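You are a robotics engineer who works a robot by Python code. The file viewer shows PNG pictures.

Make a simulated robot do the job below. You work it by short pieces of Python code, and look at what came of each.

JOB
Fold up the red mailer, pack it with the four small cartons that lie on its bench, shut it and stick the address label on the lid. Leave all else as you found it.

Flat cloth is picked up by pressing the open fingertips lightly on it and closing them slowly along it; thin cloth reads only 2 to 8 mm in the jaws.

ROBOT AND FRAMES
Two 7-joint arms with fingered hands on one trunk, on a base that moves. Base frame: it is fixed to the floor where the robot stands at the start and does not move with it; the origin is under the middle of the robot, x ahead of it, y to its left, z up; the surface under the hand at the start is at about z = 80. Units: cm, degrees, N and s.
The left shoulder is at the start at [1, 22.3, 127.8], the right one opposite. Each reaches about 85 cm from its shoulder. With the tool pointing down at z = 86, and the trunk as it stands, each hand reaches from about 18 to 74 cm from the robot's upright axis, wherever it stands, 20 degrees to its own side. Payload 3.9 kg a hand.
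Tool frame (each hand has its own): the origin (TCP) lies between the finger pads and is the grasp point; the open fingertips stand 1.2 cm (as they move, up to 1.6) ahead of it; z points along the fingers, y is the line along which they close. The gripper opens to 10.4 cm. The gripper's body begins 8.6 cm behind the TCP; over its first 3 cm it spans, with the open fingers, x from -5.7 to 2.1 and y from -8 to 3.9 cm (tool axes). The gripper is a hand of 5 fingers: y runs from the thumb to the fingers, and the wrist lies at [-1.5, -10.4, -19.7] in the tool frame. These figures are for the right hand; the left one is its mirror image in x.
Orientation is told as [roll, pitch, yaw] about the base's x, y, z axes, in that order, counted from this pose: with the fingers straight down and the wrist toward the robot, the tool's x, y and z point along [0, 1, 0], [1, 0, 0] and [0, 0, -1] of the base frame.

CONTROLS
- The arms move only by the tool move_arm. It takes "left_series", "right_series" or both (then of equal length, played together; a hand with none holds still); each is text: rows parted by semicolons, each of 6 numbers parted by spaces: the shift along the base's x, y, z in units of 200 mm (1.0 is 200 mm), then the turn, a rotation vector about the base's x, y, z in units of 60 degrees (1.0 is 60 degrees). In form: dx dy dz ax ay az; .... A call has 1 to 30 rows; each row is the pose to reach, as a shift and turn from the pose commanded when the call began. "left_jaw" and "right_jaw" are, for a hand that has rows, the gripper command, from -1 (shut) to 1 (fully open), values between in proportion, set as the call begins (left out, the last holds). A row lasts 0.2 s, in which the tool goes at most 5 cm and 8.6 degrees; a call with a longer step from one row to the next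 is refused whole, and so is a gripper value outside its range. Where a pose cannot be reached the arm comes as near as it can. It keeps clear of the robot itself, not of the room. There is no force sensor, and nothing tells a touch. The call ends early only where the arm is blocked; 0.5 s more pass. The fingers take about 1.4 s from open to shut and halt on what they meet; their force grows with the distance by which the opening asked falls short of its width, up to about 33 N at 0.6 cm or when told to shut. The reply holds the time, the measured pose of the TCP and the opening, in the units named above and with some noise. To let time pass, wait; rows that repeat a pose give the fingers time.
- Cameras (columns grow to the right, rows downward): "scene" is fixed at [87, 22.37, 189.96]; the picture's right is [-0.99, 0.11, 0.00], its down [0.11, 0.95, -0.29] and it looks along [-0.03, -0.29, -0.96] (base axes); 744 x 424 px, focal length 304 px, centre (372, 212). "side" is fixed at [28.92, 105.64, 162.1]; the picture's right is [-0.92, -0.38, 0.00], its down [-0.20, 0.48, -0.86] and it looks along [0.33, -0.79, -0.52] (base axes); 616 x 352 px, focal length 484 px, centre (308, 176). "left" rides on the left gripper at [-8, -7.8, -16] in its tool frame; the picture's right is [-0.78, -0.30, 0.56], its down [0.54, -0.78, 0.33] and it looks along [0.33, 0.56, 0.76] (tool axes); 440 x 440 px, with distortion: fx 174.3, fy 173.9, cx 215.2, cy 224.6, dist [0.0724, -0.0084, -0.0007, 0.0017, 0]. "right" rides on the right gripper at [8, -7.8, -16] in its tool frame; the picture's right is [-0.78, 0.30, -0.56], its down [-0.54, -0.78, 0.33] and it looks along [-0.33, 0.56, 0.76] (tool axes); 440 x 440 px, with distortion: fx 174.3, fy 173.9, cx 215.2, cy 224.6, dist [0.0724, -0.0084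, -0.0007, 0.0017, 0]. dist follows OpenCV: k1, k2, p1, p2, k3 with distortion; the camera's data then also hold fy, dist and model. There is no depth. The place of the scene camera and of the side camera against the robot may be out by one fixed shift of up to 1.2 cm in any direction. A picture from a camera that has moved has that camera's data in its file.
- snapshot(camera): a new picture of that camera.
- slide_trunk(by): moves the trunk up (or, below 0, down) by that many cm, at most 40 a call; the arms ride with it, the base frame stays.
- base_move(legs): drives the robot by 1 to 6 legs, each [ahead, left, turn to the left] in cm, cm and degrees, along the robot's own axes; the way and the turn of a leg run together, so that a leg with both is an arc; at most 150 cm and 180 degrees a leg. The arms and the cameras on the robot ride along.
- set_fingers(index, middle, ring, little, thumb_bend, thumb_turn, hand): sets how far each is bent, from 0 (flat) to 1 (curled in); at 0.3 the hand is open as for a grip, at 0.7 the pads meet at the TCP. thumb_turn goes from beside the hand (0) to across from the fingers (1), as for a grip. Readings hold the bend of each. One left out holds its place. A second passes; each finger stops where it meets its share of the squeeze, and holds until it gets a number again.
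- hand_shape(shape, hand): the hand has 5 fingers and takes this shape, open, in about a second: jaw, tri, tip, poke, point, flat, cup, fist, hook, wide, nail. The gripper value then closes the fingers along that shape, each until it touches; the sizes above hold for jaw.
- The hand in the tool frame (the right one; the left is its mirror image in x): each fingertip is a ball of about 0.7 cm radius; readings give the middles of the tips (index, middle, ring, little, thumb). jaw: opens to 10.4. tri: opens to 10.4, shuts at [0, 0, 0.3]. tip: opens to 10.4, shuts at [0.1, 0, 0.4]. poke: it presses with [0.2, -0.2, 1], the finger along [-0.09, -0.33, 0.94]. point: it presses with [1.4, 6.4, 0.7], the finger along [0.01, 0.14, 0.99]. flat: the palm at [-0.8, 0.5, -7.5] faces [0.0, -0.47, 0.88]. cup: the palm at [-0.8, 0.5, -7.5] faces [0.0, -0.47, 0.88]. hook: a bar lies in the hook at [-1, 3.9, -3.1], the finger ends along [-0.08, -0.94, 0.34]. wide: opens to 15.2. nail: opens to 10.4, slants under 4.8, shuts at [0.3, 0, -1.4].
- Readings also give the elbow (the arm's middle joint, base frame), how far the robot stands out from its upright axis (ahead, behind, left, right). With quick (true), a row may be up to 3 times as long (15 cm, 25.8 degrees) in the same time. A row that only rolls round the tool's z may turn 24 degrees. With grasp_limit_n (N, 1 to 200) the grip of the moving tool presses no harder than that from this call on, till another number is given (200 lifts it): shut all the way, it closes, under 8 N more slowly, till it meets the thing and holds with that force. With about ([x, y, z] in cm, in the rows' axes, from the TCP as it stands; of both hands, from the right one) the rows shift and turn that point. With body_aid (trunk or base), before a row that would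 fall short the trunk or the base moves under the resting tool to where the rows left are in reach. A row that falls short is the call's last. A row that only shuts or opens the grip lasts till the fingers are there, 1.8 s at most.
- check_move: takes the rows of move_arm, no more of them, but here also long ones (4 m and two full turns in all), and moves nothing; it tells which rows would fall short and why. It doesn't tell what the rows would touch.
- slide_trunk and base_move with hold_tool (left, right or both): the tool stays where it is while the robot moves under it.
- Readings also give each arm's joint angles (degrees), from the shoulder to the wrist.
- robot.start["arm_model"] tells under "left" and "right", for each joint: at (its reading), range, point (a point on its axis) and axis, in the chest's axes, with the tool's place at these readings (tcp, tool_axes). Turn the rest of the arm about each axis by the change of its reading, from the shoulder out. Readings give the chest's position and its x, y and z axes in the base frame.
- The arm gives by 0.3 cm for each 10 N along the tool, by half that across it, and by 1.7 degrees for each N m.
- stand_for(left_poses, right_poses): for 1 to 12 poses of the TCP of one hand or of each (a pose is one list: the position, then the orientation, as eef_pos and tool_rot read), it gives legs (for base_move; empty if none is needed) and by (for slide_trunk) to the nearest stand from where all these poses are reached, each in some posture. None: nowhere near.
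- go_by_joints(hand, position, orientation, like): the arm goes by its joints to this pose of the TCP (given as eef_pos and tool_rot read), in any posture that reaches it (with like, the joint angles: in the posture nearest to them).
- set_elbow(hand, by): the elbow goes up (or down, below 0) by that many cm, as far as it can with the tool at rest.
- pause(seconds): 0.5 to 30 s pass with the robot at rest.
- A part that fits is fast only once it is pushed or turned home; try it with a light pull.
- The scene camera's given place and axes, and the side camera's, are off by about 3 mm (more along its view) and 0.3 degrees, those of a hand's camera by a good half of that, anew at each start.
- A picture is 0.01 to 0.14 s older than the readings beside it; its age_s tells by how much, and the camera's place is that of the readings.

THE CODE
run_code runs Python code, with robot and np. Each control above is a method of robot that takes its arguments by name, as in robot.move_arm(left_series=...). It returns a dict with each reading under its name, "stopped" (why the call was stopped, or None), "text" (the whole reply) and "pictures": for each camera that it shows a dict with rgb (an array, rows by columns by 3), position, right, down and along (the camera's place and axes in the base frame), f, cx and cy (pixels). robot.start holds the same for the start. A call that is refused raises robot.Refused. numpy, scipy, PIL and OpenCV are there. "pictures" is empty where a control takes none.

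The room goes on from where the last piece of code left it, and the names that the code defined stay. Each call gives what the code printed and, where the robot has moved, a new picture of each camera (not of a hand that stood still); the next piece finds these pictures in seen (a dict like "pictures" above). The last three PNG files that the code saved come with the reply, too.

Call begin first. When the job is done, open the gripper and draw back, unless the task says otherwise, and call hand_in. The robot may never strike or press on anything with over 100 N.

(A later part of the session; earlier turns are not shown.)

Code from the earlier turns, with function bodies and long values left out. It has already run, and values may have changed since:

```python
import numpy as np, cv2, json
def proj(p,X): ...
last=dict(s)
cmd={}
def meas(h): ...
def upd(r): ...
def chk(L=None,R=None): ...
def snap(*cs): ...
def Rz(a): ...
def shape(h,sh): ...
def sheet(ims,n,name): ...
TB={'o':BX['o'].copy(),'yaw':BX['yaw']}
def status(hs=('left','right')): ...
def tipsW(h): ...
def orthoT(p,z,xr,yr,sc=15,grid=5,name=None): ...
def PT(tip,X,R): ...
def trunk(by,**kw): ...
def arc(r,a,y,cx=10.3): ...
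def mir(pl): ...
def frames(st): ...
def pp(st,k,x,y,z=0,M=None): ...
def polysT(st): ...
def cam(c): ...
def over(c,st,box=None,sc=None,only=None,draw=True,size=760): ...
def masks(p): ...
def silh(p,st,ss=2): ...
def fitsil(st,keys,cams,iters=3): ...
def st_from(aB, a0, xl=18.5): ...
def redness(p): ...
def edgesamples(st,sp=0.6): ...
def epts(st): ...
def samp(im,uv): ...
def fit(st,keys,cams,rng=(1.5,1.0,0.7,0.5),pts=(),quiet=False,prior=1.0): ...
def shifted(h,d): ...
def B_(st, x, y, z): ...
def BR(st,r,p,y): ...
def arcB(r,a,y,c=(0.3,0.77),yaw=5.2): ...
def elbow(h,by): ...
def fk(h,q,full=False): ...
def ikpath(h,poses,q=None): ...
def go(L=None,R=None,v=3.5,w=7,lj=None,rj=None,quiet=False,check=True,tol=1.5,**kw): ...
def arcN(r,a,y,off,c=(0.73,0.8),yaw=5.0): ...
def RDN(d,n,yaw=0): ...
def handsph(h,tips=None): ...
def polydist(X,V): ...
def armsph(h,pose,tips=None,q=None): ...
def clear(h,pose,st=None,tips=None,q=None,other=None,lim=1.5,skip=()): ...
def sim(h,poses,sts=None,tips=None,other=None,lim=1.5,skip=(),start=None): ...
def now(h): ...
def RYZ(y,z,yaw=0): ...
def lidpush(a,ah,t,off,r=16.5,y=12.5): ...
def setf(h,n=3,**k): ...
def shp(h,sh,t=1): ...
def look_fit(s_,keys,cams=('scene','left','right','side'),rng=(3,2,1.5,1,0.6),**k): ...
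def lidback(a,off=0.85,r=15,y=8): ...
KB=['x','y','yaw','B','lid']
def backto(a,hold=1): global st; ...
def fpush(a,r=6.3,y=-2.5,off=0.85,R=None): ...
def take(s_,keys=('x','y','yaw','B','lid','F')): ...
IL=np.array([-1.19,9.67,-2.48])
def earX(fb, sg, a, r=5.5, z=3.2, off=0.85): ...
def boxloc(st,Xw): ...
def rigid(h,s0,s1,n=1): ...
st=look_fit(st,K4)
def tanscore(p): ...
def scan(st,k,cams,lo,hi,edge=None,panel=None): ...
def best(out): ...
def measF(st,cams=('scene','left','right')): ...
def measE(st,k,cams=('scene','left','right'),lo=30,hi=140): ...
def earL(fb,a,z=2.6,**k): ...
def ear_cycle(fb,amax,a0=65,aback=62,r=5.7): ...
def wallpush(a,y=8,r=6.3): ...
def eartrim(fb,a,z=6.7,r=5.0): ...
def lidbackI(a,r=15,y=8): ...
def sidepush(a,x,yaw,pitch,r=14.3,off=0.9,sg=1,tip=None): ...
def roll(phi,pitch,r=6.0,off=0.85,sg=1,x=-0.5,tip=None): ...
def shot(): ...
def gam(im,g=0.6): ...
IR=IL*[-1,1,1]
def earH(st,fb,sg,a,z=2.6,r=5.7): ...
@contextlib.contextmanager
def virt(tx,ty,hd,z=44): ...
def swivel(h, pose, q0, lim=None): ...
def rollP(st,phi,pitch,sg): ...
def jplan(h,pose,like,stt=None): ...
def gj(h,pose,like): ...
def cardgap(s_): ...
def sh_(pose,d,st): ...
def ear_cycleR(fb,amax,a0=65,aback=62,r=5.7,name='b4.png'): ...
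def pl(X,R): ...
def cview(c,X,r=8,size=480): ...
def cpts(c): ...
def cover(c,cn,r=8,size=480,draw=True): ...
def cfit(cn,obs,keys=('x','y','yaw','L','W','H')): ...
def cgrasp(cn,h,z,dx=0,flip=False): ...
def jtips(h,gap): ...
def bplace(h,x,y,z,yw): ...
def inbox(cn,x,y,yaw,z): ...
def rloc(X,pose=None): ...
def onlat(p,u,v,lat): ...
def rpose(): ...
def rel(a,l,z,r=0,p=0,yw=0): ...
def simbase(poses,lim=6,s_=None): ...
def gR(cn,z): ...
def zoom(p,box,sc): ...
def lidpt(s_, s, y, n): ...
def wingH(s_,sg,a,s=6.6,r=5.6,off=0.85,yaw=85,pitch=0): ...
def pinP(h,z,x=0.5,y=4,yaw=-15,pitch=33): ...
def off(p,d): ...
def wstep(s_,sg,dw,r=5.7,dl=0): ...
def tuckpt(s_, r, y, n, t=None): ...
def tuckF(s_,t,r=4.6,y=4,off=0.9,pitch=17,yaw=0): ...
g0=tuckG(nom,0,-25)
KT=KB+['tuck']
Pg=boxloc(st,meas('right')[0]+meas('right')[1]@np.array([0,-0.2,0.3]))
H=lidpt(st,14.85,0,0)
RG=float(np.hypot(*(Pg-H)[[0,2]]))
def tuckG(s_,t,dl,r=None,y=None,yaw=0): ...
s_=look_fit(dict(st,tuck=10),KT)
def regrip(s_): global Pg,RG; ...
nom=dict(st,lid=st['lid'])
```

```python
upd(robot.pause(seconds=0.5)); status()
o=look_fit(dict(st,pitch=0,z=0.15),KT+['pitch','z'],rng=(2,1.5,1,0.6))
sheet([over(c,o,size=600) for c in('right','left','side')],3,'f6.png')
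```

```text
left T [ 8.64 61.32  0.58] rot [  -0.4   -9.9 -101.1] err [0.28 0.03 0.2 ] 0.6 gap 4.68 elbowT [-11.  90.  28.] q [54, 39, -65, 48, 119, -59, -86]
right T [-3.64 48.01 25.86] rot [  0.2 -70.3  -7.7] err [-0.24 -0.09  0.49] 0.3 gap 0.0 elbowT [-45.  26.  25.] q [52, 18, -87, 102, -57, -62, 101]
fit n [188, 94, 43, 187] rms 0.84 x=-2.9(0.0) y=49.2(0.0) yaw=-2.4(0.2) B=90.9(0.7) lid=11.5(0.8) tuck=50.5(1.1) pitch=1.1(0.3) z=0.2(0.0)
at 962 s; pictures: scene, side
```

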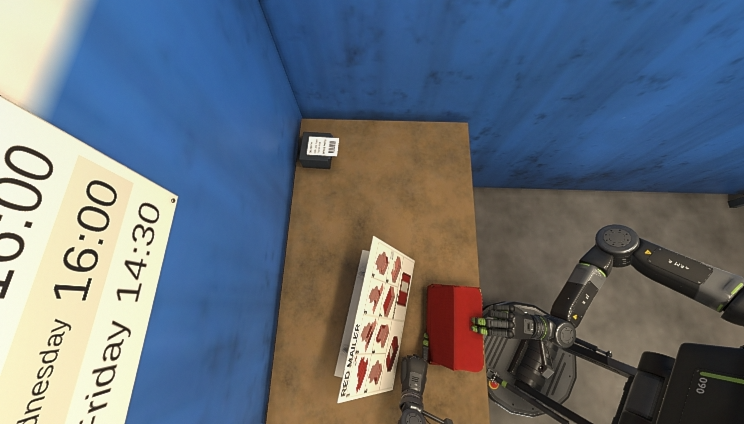

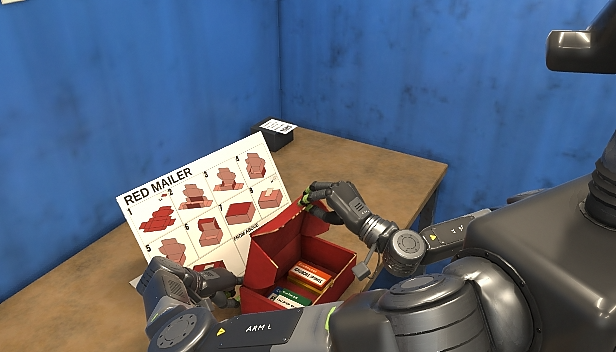

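```python
nom=dict(st,lid=st['lid']-1)
seq=[(65,5),(80,14),(95,24),(110,33)]
sim('right',[tuckG(nom,t,d,yaw=-4) for t,d in seq],[dict(nom,tuck=t) for t,d in seq],lim=2,skip=('tuck',),other=now('left'))
go(R=[tuckG(nom,t,d,yaw=-4) for t,d in seq[:2]],v=0.7,w=3)
take(look_fit(dict(nom,tuck=78),KT),KT); regrip(st)
sheet([over(c,st,size=600) for c in('right','scene','side')],3,'f7.png')
```

```text
0 q [52, 19, -88, 102, -60, -61, 104] e0.00 el [-46.  26.  24.] 
1 q [49, 18, -89, 96, -73, -63, 113] e0.00 el [-46.  27.  23.] 
2 q [47, 16, -91, 88, -82, -66, 121] e0.00 el [-46.  28.  22.] 
3 q [46, 12, -92, 78, -90, -71, 130] e0.00 el [-45.  30.  21.] 
right T [-4.37 48.08 23.7 ] rot [ -0.1 -77.1  -5.8] err [-0.22  0.13  0.54] 0.4 gap 0.0 elbowT [-46.  27.  23.] q [49, 18, -89, 96, -72, -63, 113]
fit n [214, 105, 218] rms 0.69 x=-3.0(0.0) y=49.0(0.0) yaw=-1.3(0.2) B=88.5(0.5) lid=13.7(0.7) tuck=67.0(1.4)
  grip r 5.92 y -1.0 t 72.8 (5.5, 'sR')
at 964 s; pictures: scene, right, left, side, f7.png
```

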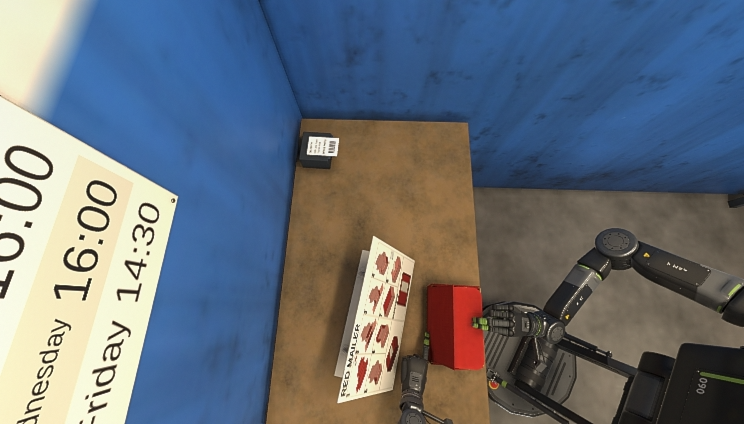

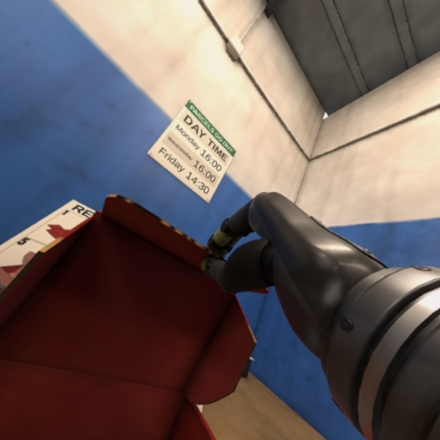

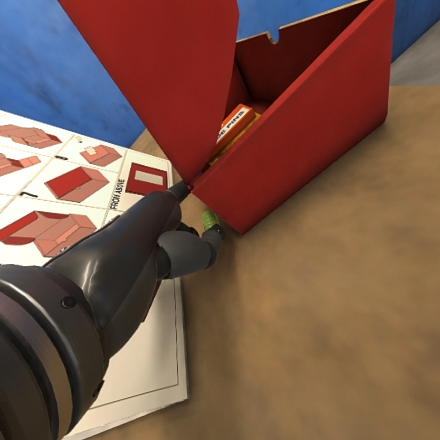

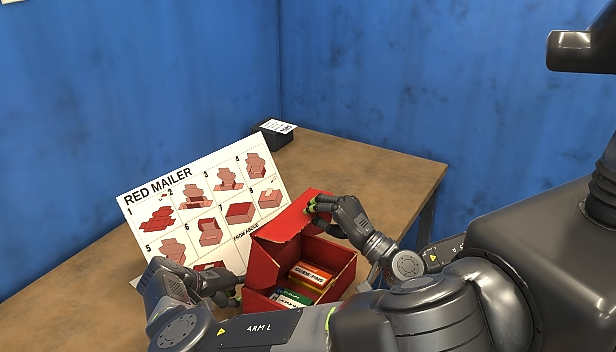

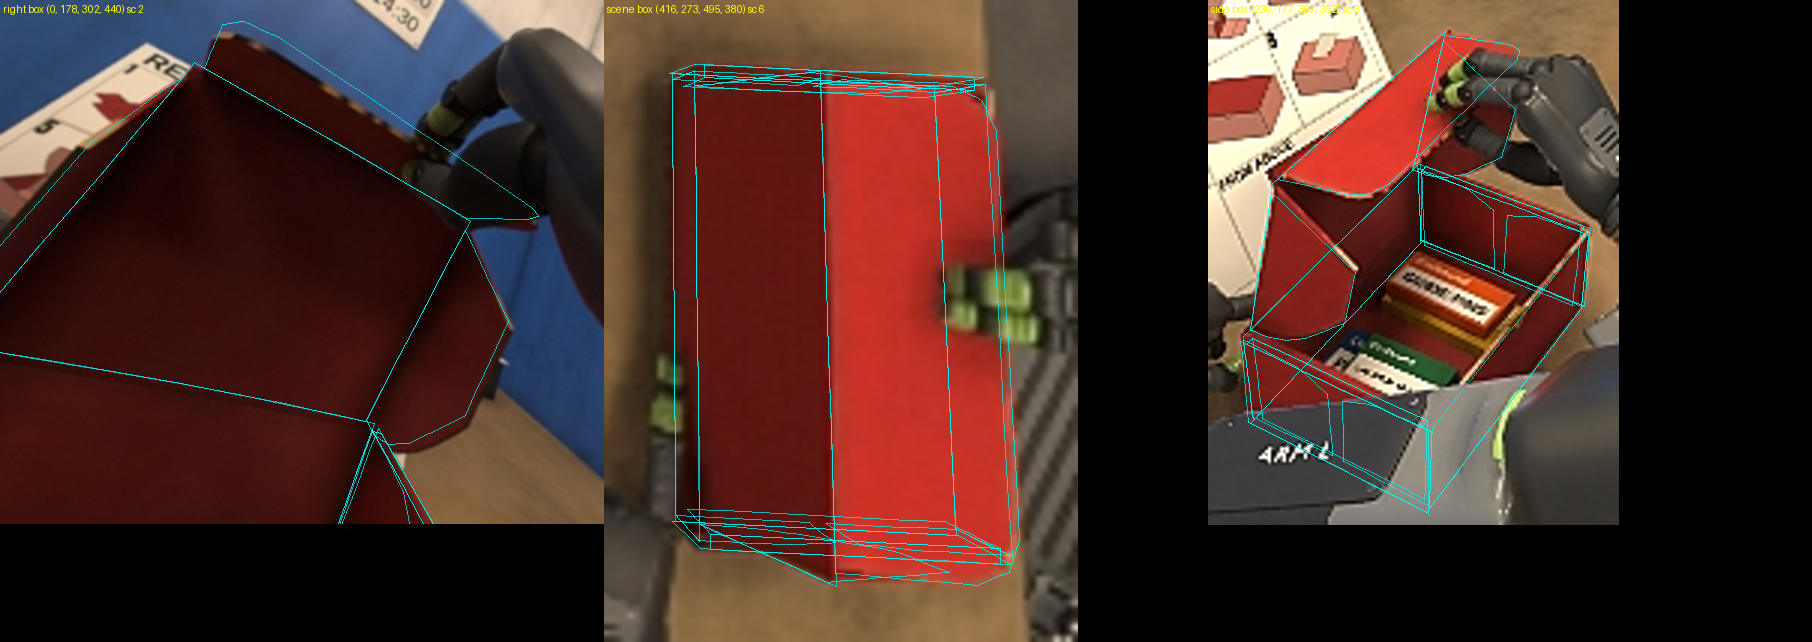

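```python
nom=dict(st,lid=st['lid']-2)
seq=[(92,20),(105,28),(119,36)]
sim('right',[tuckG(nom,t,d,yaw=-3) for t,d in seq],[dict(nom,tuck=t) for t,d in seq],lim=2,skip=('tuck',),other=now('left'))
go(R=[tuckG(nom,t,d,yaw=-3) for t,d in seq],v=0.7,w=3); upd(robot.pause(seconds=0.7))
take(look_fit(dict(nom,tuck=112),KT),KT); regrip(st)
sheet([over(c,st,size=600) for c in('right','scene','side')],3,'f8.png')
```

```text
0 q [48, 16, -91, 88, -83, -64, 124] e0.00 el [-46.  28.  23.] 
1 q [47, 13, -93, 80, -90, -69, 131] e0.00 el [-45.  30.  22.] 
2 q [46, 8, -94, 68, -97, -75, 140] e0.00 el [-44.  32.  21.] 
right T [-2.85 48.06 20.45] rot [179.6 -84.7 175.9] err [-0.23  0.02  0.99] 2.2 gap 0.09 elbowT [-44.  32.  21.] q [47, 8, -94, 68, -97, -77, 139]
fit n [235, 87, 142] rms 0.81 x=-2.9(0.0) y=49.0(0.0) yaw=-1.0(0.2) B=88.5(0.5) lid=10.2(0.7) tuck=102.6(2.1)
  grip r 6.03 y -0.9 t 108.8 (5.3, 'sR')
at 966 s; pictures: scene, right, side, f8.png
```

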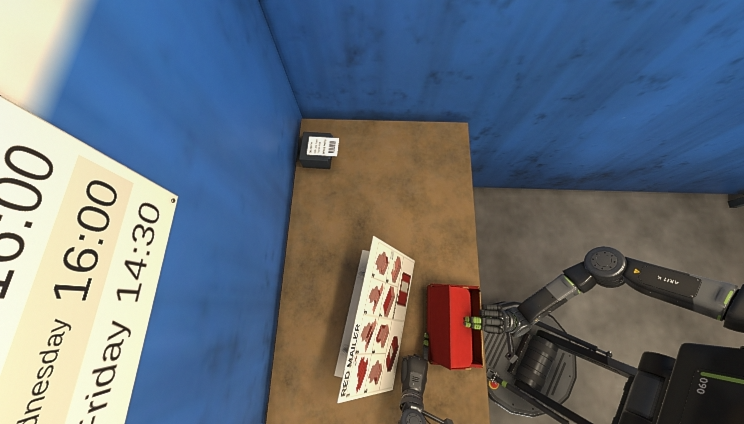

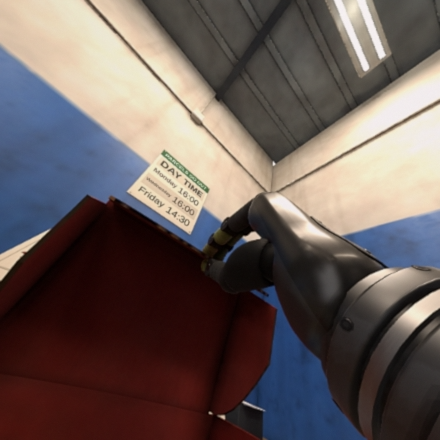

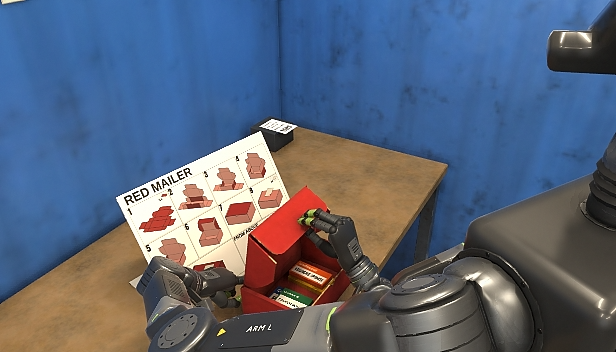

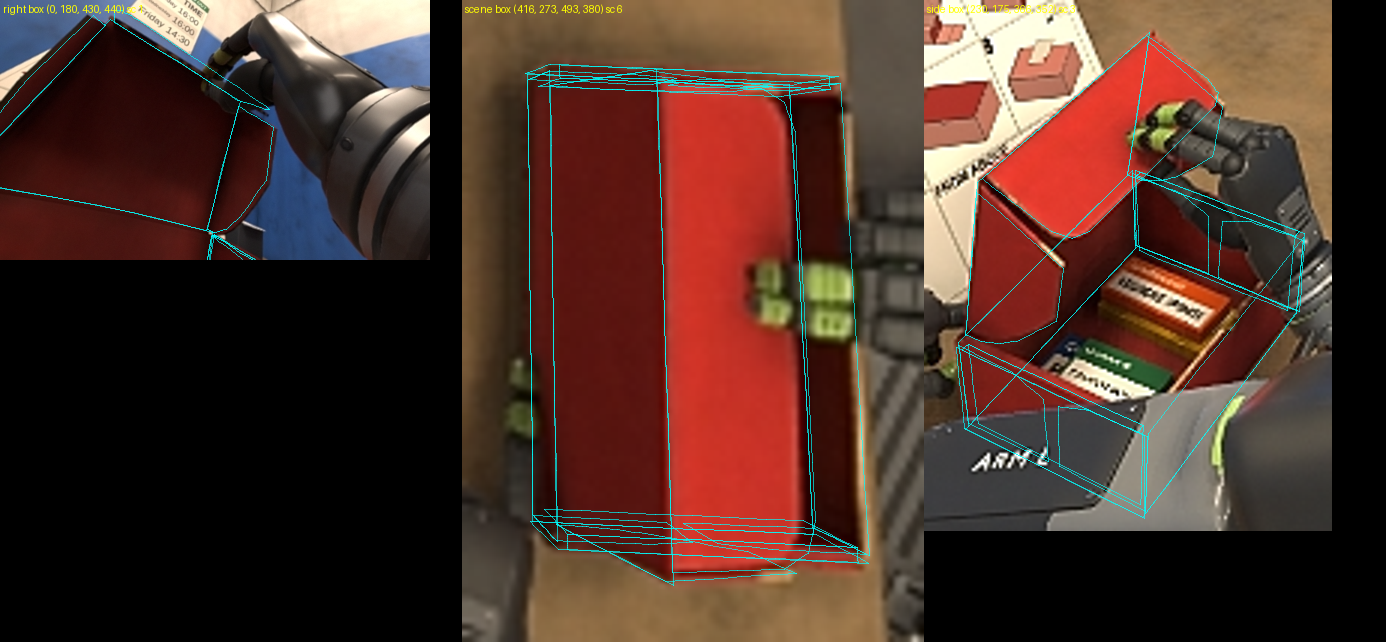

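```python
nom=dict(st,lid=st['lid'])
go(R=[tuckG(nom,t,d,yaw=-3) for t,d in ((100,24),(85,14),(74,6))],v=0.8,w=4)
go(R=[cmd['right']]*2,rj=-0.1,quiet=True); upd(robot.pause(seconds=0.5))
p=cmd['right']; back=(p[0]-p[1]@np.array([0,0,5.]),p[1]); go(R=back,v=1.5)
take(look_fit(dict(nom,tuck=70,lid=7),KT+['wL','wR'],rng=(4,3,2,1.5,1,0.6)),KT+['wL','wR'])
sheet([over(c,st,size=600) for c in('right','scene','side')],3,'f9.png')
```

```text
right T [-3.48 48.06 24.25] rot [  0.3 -76.5  -4.4] err [-0.01 -0.05  0.14] 0.2 gap 0.0 elbowT [-46.  27.  24.] q [50, 18, -89, 96, -72, -60, 114]
right T [-8.55 48.37 25.38] rot [  0.4 -76.5  -4.4] err [-0.24 -0.09  0.11] 0.2 gap 4.66 elbowT [-49.  25.  23.] q [48, 24, -90, 108, -71, -63, 108]
fit n [261, 108, 43, 225] rms 0.73 x=-2.9(0.0) y=49.0(0.0) yaw=-1.0(0.2) B=89.1(0.4) lid=7.1(0.7) tuck=73.7(0.7) wL=87.7(0.9) wR=87.4(0.9)
at 972 s; pictures: scene, right, side, f9.png
```

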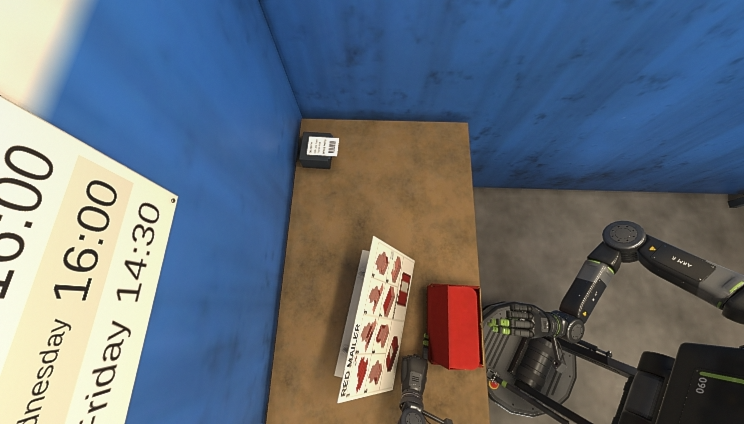

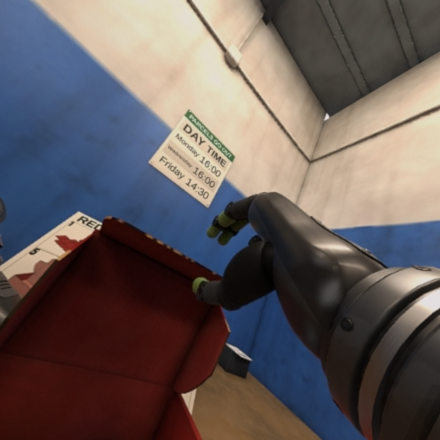

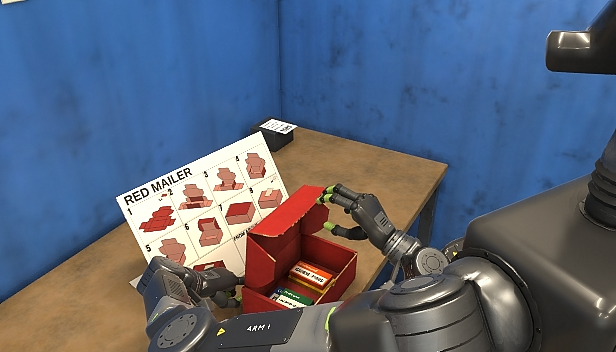

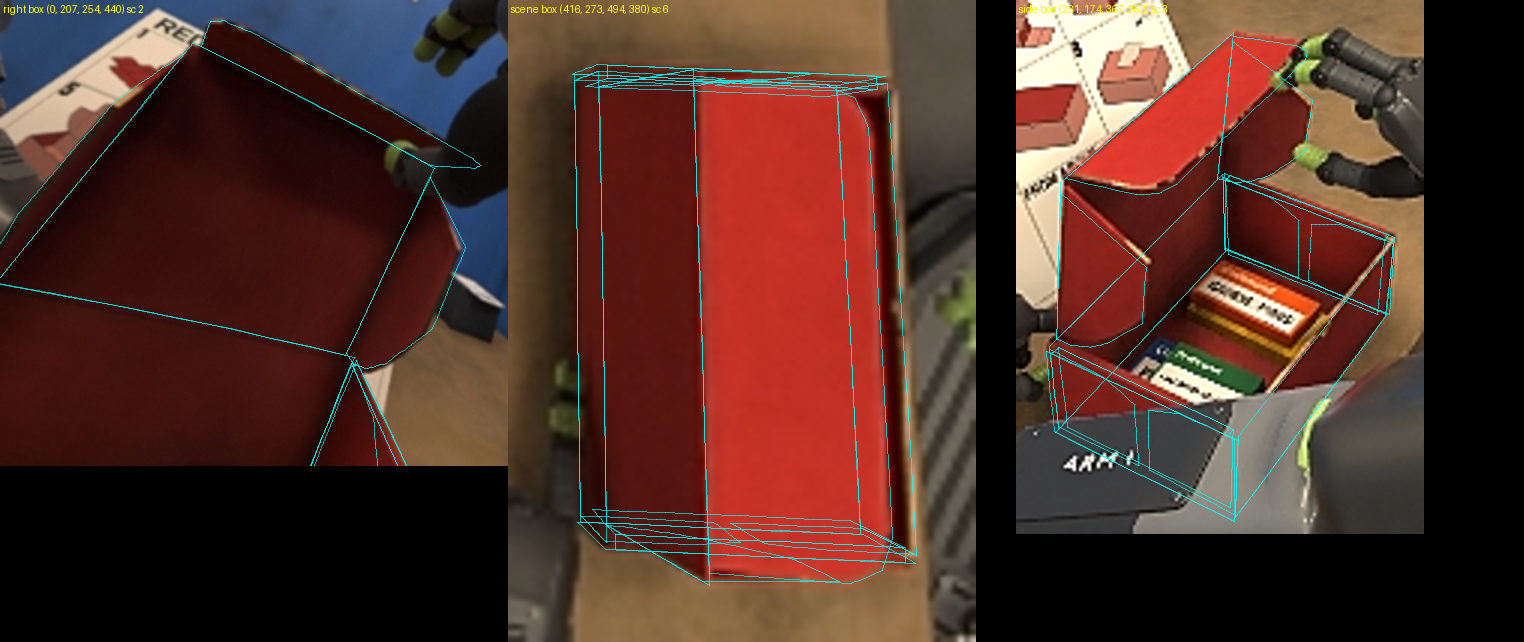

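```python
print([boxloc(st,t).round(1) for t in tipsW('left')[[0,4]]])
BS=PT(IL,B_(st,8.85,4,4.5),BR(st,0,-10,-94.5))
sim('left',[BS],st,lim=0.8); go(L=BS,v=0.5,w=2)
print([boxloc(st,t).round(1) for t in tipsW('left')[[0,4]]])
go(R=(cmd['right'][0]+Rz(TB['yaw'])@np.array([-5,0,3.]),BR(st,0,-50,0)),quiet=True)
shape('right','point'); setf('right',n=4,index=0)
take(look_fit(st,KT+['wL','wR']),KT+['wL','wR'])
def tuckF(s_,t,r=4.6,y=6,off=0.9,pitch=None,yaw=-8):
    if pitch is None: pitch=12-(s_['B']+s_['lid']-90)*0.3
    return PT(IR,B_(s_,*tuckpt(s_,r,y,-off,t)),BR(s_,0,pitch,yaw))
w=[PT(IR,B_(st,-4,4,31),BR(st,0,-15,-5)),tuckF(st,st['tuck'],off=3.5),tuckF(st,st['tuck'],off=1.3)]
CP=[(10,86),(25,89),(42,95),(52,106),(62,106),(69,105)]
sim('right',w+[tuckF(dict(st,lid=l),t) for l,t in CP],[st]*3+[dict(st,lid=l,tuck=t) for l,t in CP],lim=1.5,other=now('left'))
chk(R=w+[tuckF(dict(st,lid=l),t) for l,t in CP])
```

```text
[array([8.4, 4.2, 4. ]), array([ 9. , 10.3,  3.8])]
0 q [51, 43, -66, 56, 118, -52, -79] e0.00 el [-12.  93.  28.] card:lit1 3.7,lit2 3.7 | B:thT 0.2,th2 0.3,idxT 0.3 | eBL:th2 0.3,thT 0.6,idx1 0.8 | sL:th2 0.3,palm 0.7,idx1 0.8
left T [ 8.14 61.82  0.55] rot [ -0.1  -9.9 -95.6] err [0.1  0.06 0.17] 0.2 gap 4.7 elbowT [-11.  92.  29.] q [52, 43, -67, 56, 119, -51, -80]
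[array([9.1, 4.4, 4. ]), array([ 8.9, 10.6,  3.7])]
right [0.0, 1.0, 0.99, 0.99, 0.98, 0.87] [[1.25, 9.79, -2.47], [-1.03, -0.71, -5.79], [-2.44, -1.04, -6.17], [-3.74, -1.04, -6.61], [1.81, 3.02, -2.68]]
fit n [270, 111, 140, 250] rms 0.87 x=-3.0(0.0) y=48.9(0.0) yaw=-0.7(0.2) B=87.3(0.5) lid=9.9(0.7) tuck=69.2(1.3) wL=87.7(1.2) wR=89.1(0.8)
0 q [70, 15, -75, 126, 28, -95, 70] e0.00 el [-40.  25.  33.] 
1 q [77, 0, -68, 94, 52, -100, 60] e0.00 el [-34.  32.  37.] 
2 q [75, 1, -70, 95, 50, -99, 61] e0.00 el [-35.  32.  36.] tuck:idxT 0.4,idx2 1.0
3 q [73, 2, -71, 97, 49, -98, 62] e0.00 el [-35.  31.  35.] tuck:idxT 0.0,idx2 0.8
4 q [68, 7, -76, 109, 42, -97, 68] e0.00 el [-37.  29.  32.] tuck:idxT -0.0,idx2 1.0
5 q [63, 11, -83, 117, 30, -94, 74] e0.00 el [-40.  28.  29.] tuck:idxT -0.0,idx2 1.1
6 q [59, 13, -88, 117, 21, -90, 76] e0.00 el [-42.  28.  27.] tuck:idxT -0.1,idx2 1.2
7 q [56, 14, -93, 117, 13, -87, 79] e0.00 el [-43.  28.  25.] tuck:idxT -0.1,idx2 1.1
8 q [53, 15, -95, 116, 7, -84, 81] e0.00 el [-44.  28.  24.] F:idxT 1.1,idx2 1.3 | tuck:idxT -0.1,idx2 1.1
every row is in reach
right fingertips at the last pose, as now bent (base frame): [[55.8, 37.1, 90.0], [44.9, 38.1, 91.9], [44.1, 36.7, 92.2], [43.7, 35.6, 92.6], [49.7, 39.6, 89.3]]
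at 980 s; pictures: scene, right, left, side
```

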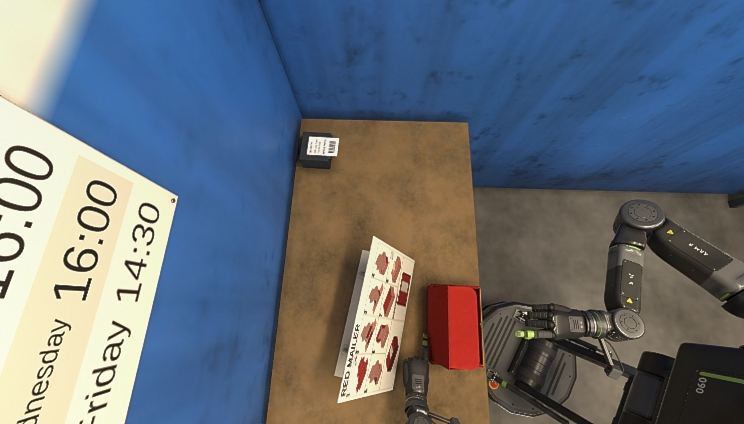

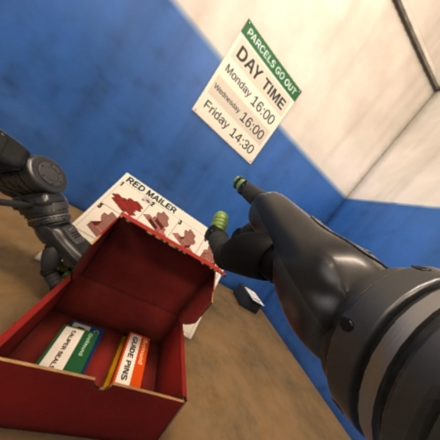

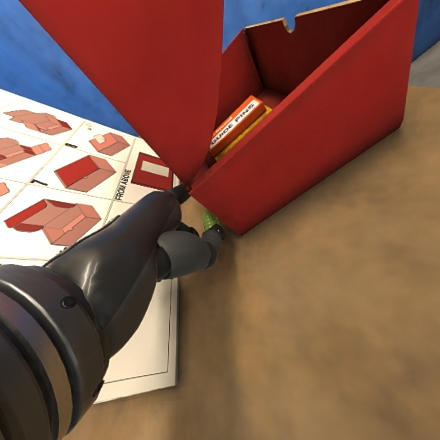

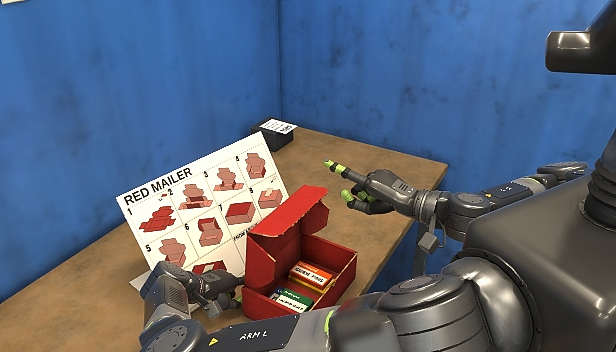

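```python
def fstate(s_):
    X=boxloc(s_,tipsW('right')[0]); d=X-lidpt(s_,14.85,0,0); r=np.hypot(d[0],d[2])
    print('  finger r %.1f y %.1f t %.1f  tilt %.1f'%(np.sqrt(max(r*r-0.81,0)),X[1],np.degrees(np.arctan2(-d[0],d[2])+np.arcsin(0.9/r))-(s_['B']+s_['lid']-90),s_['B']+s_['lid']-90),'tuck tip',tuckpt(s_,7.6,0,0).round(2))
go(R=w[:2],quiet=True); go(R=w[2],v=1,quiet=True)
go(R=[tuckF(dict(st,lid=l),t) for l,t in ((11,80),(14,87),(20,89),(27,90))],v=0.7,w=3)
KW=KT+['wL','wR']
take(look_fit(dict(st,lid=26,tuck=87),KW),KW); fstate(st)
sheet([over(c,st,size=600) for c in('right','scene','side')],3,'g1.png')
```

```text
right T [-15.52  55.17  19.47] rot [-0.1  4.7 -8.7] err [-0.02 -0.1   0.3 ] 0.1 gap 5.86 elbowT [-37.  29.  33.] q [70, 8, -79, 110, 42, -95, 71]
fit n [234, 110, 166, 182] rms 0.64 x=-3.0(0.0) y=48.9(0.0) yaw=-0.6(0.1) B=87.7(0.5) lid=23.6(0.7) tuck=80.6(1.7) wL=86.2(0.9) wR=85.7(0.9)
  finger r 4.4 y 6.0 t 82.5  tilt 21.2 tuck tip [-4.83  0.   20.68]
at 986 s; pictures: scene, right, side, g1.png
```

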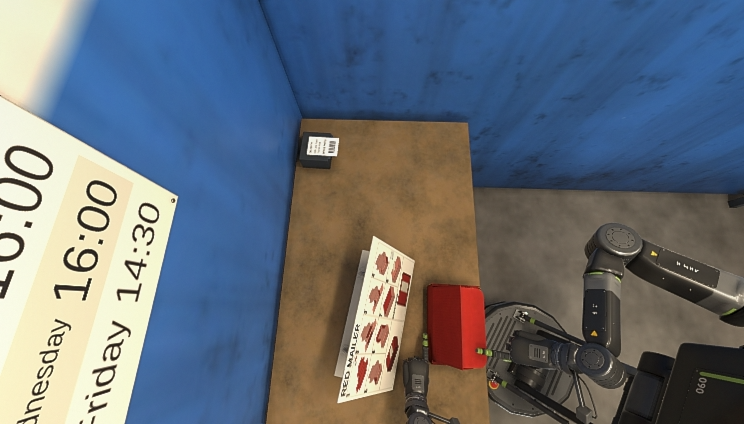

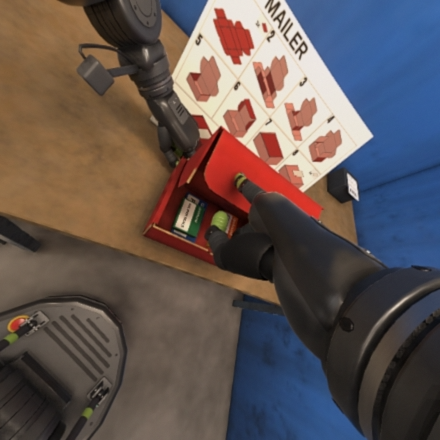

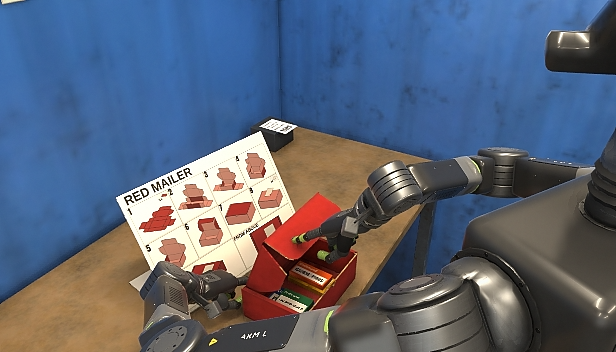

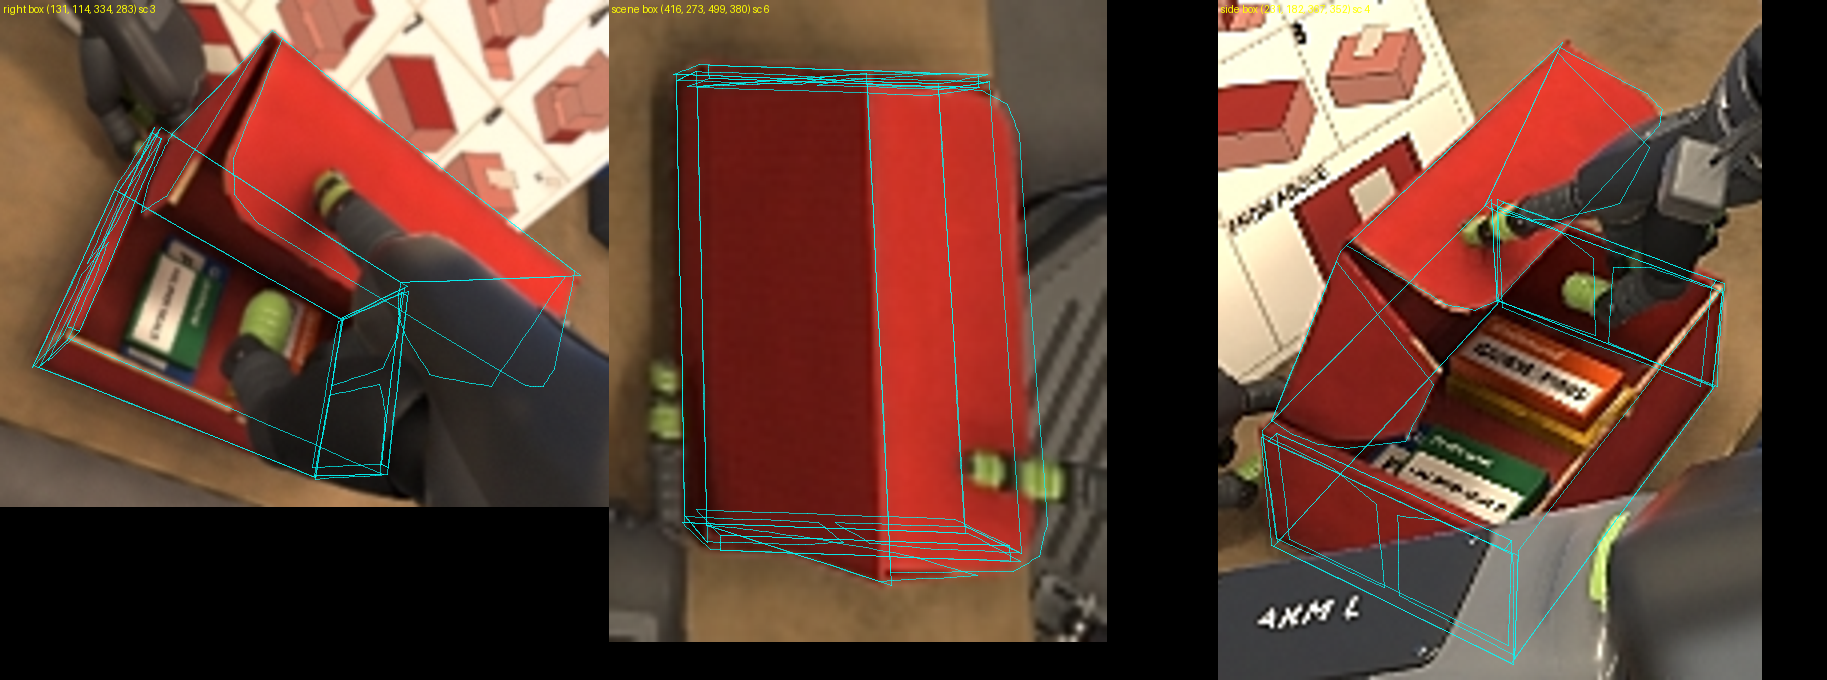

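```python
go(R=[tuckF(dict(st,lid=l),t) for l,t in ((33,94),(39,98),(45,101))],v=0.7,w=3)
take(look_fit(dict(st,lid=41,tuck=93),KW),KW); fstate(st)
sheet([over(c,st,size=600) for c in('right','left','side')],3,'g2.png')
```

```text
right T [-18.37  55.23  13.71] rot [ 0.2 -1.1 -8.5] err [-0.15 -0.03  0.18] 0.4 gap 5.45 elbowT [-40.  27.  30.] q [64, 12, -88, 118, 28, -91, 78]
fit n [223, 173, 142, 162] rms 0.70 x=-3.1(0.0) y=49.0(0.0) yaw=-1.5(0.1) B=90.2(0.3) lid=31.3(0.3) tuck=102.1(0.9) wL=88.1(1.3) wR=83.3(0.8)
  finger r 6.7 y 5.8 t 105.5  tilt 31.5 tuck tip [-5.66  0.   15.81]
at 990 s; pictures: scene, right, side
```

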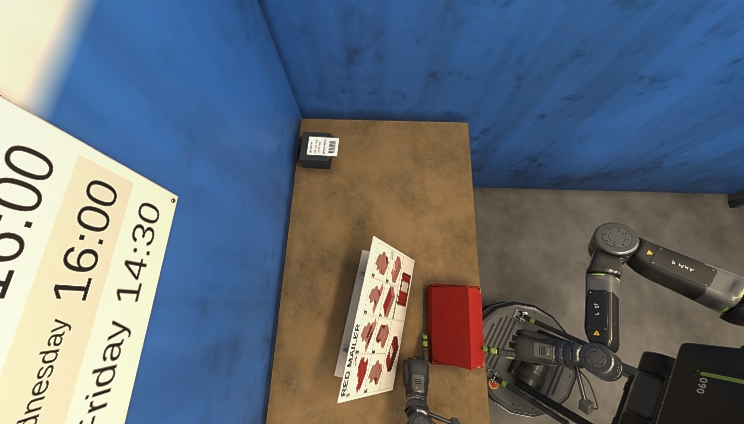

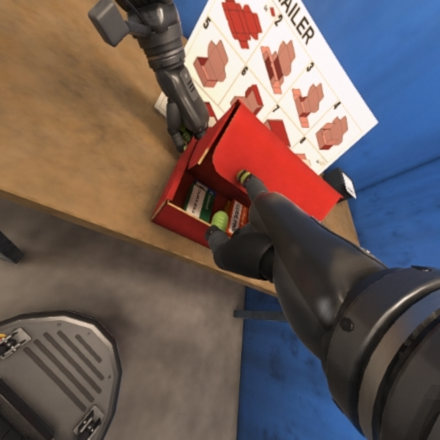

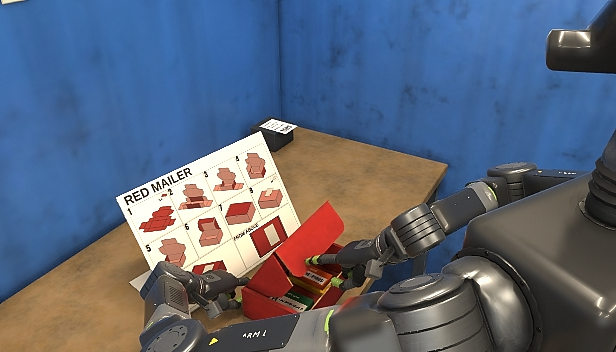

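```python
snap('scene','side','left','right')
sheet([gam(zoom(cam('scene'),(420,272,490,312),11)),gam(zoom(cam('scene'),(420,342,490,382),11)),gam(zoom(cam('left'),(150,60,330,200),4.2)),gam(zoom(cam('right'),(150,120,250,230),5))],2,'g3.png')
```

```text
at 990 s; pictures: g3.png
```

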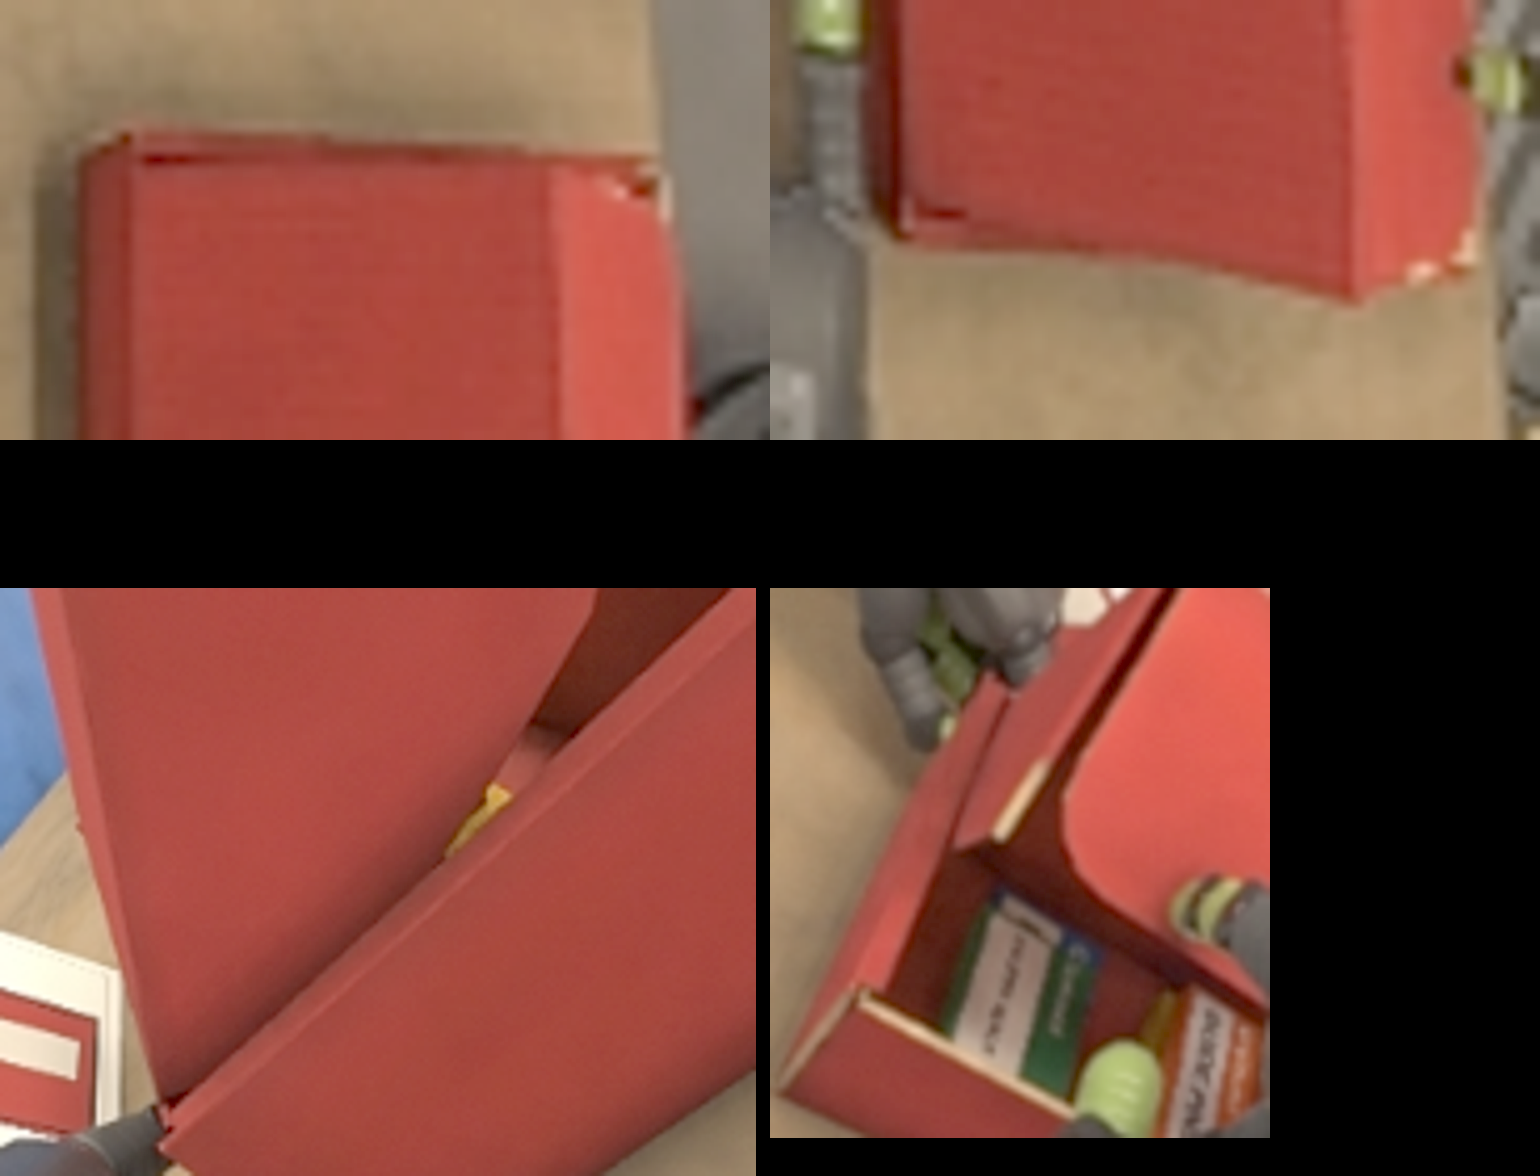

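```python
go(R=[tuckF(dict(st,lid=l),t,r=6.3) for l,t in ((31,92),(27,80),(22,70))],v=0.8,w=3,quiet=True)
go(R=tuckF(dict(st,lid=18),70,r=6.3,off=4),v=1.5,quiet=True)
s_=look_fit(dict(st,lid=18,tuck=72,wR=86),KW,rng=(4,3,2,1.5,1,0.6)); take(s_,KW)
w=[PT(IR,B_(st,-10,-10,27),BR(st,0,0,15)),PT(IR,B_(st,-6,-21,17),BR(st,0,0,25))]
sim('right',w,st,lim=3); chk(R=w)
sheet([over(c,st,size=500) for c in('right','scene','side')],3,'g4.png')
```

```text
fit n [224, 122, 172, 211] rms 0.83 x=-3.1(0.0) y=49.0(0.0) yaw=-0.4(0.2) B=87.4(0.5) lid=17.4(0.8) tuck=65.4(2.5) wL=86.3(1.0) wR=85.3(0.9)
0 q [74, 51, -70, 122, 70, -68, 25] e0.00 el [-57.  15.  38.] 
1 q [66, 50, -71, 90, 88, -55, -22] e0.00 el [-57.  16.  35.] 
every row is in reach
right fingertips at the last pose, as now bent (base frame): [[52.9, 10.3, 97.1], [43.7, 5.2, 100.4], [43.8, 3.7, 100.8], [44.2, 2.5, 101.2], [46.4, 8.9, 97.3]]
at 995 s; pictures: scene, right, side, g4.png
```

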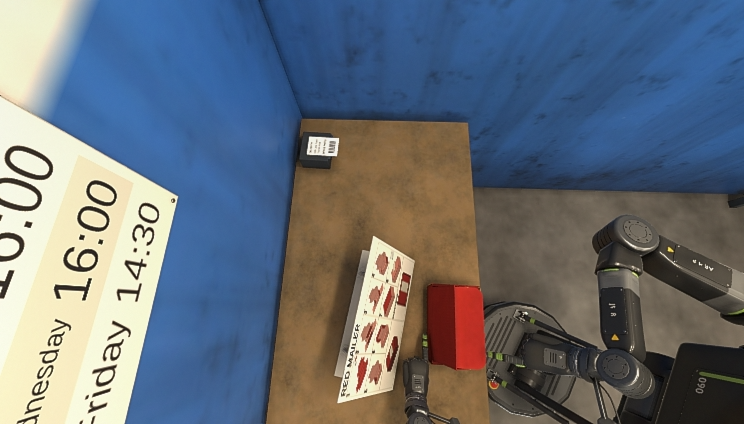

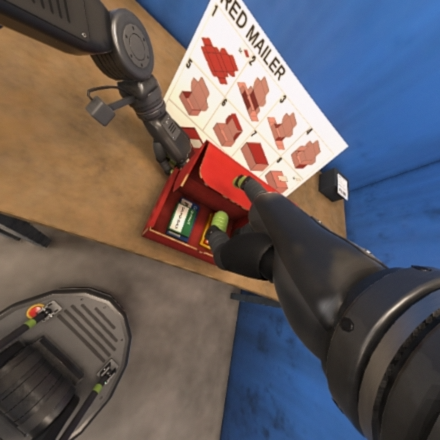

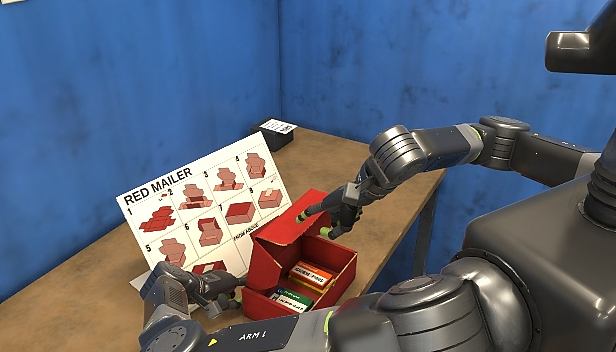

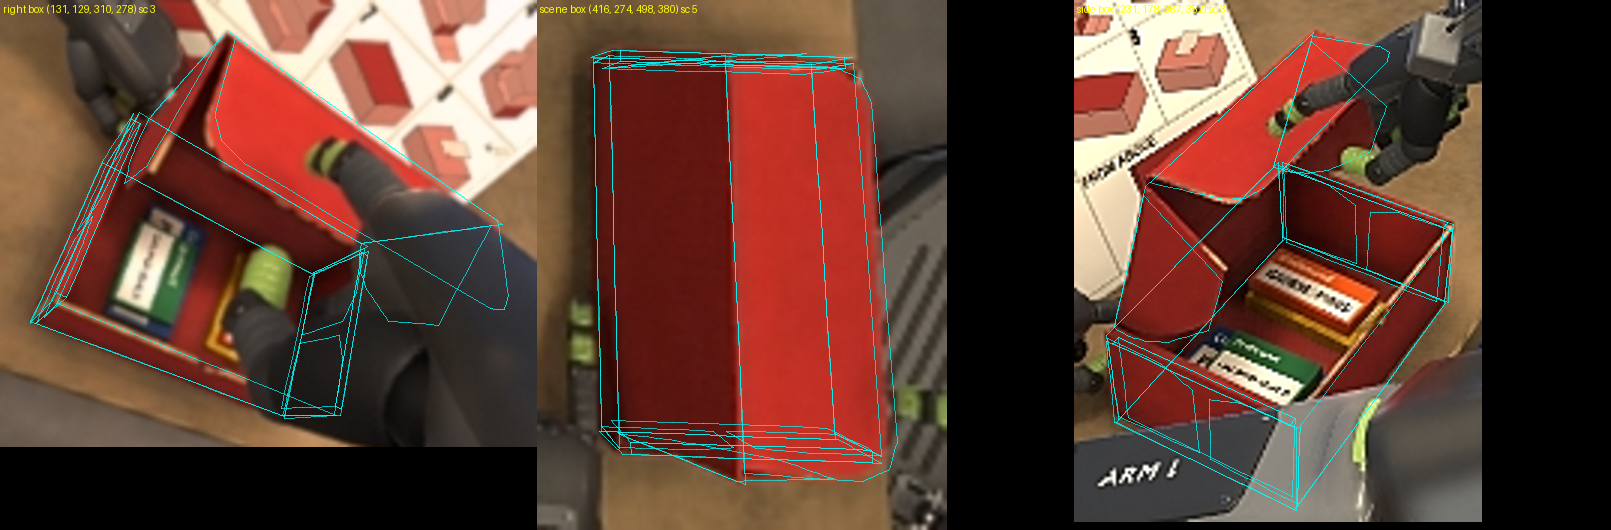

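```python
def campose(h,X,R):   # hand pose that puts its camera at X
    return (X-R@np.array([8 if h=='right' else -8,-7.8,-16.]),R)
w=[PT(IR,B_(st,-12,-6,27),BR(st,0,-5,0)),campose('right',B_(st,-16,-11,27),BR(st,0,-12,-12))]
sim('right',w,st,lim=3); go(R=w)
take(look_fit(st,KW),KW)
uv=proj(cam('right'),B_(st,2,-11,12)).astype(int); bx=(max(0,uv[0]-70),max(0,uv[1]-80),max(0,uv[0]-70)+140,max(0,uv[1]-80)+160)
sheet([gam(over('right',st,box=bx,sc=5,draw=False)),gam(over('right',st,box=bx,sc=5,only=['wR','pR','iR','lid']))],2,'g5.png')
```

```text
0 q [74, 45, -76, 138, 48, -79, 61] e0.00 el [-53.  16.  37.] 
1 q [64, 40, -79, 99, 32, -52, 53] e0.00 el [-52.  18.  32.] 
right T [-10.25  27.93  13.08] rot [  0.  -12.  -12.3] err [-0.07  0.01  0.11] 0.1 gap 5.08 elbowT [-52.  17.  33.] q [64, 40, -80, 100, 32, -52, 54]
fit n [207, 115, 147, 239] rms 0.86 x=-3.0(0.0) y=49.0(0.0) yaw=-1.4(0.1) B=90.9(0.5) lid=11.4(0.7) tuck=72.4(1.7) wL=86.6(1.0) wR=88.5(0.5)
at 998 s; pictures: scene, right, side, g5.png
```

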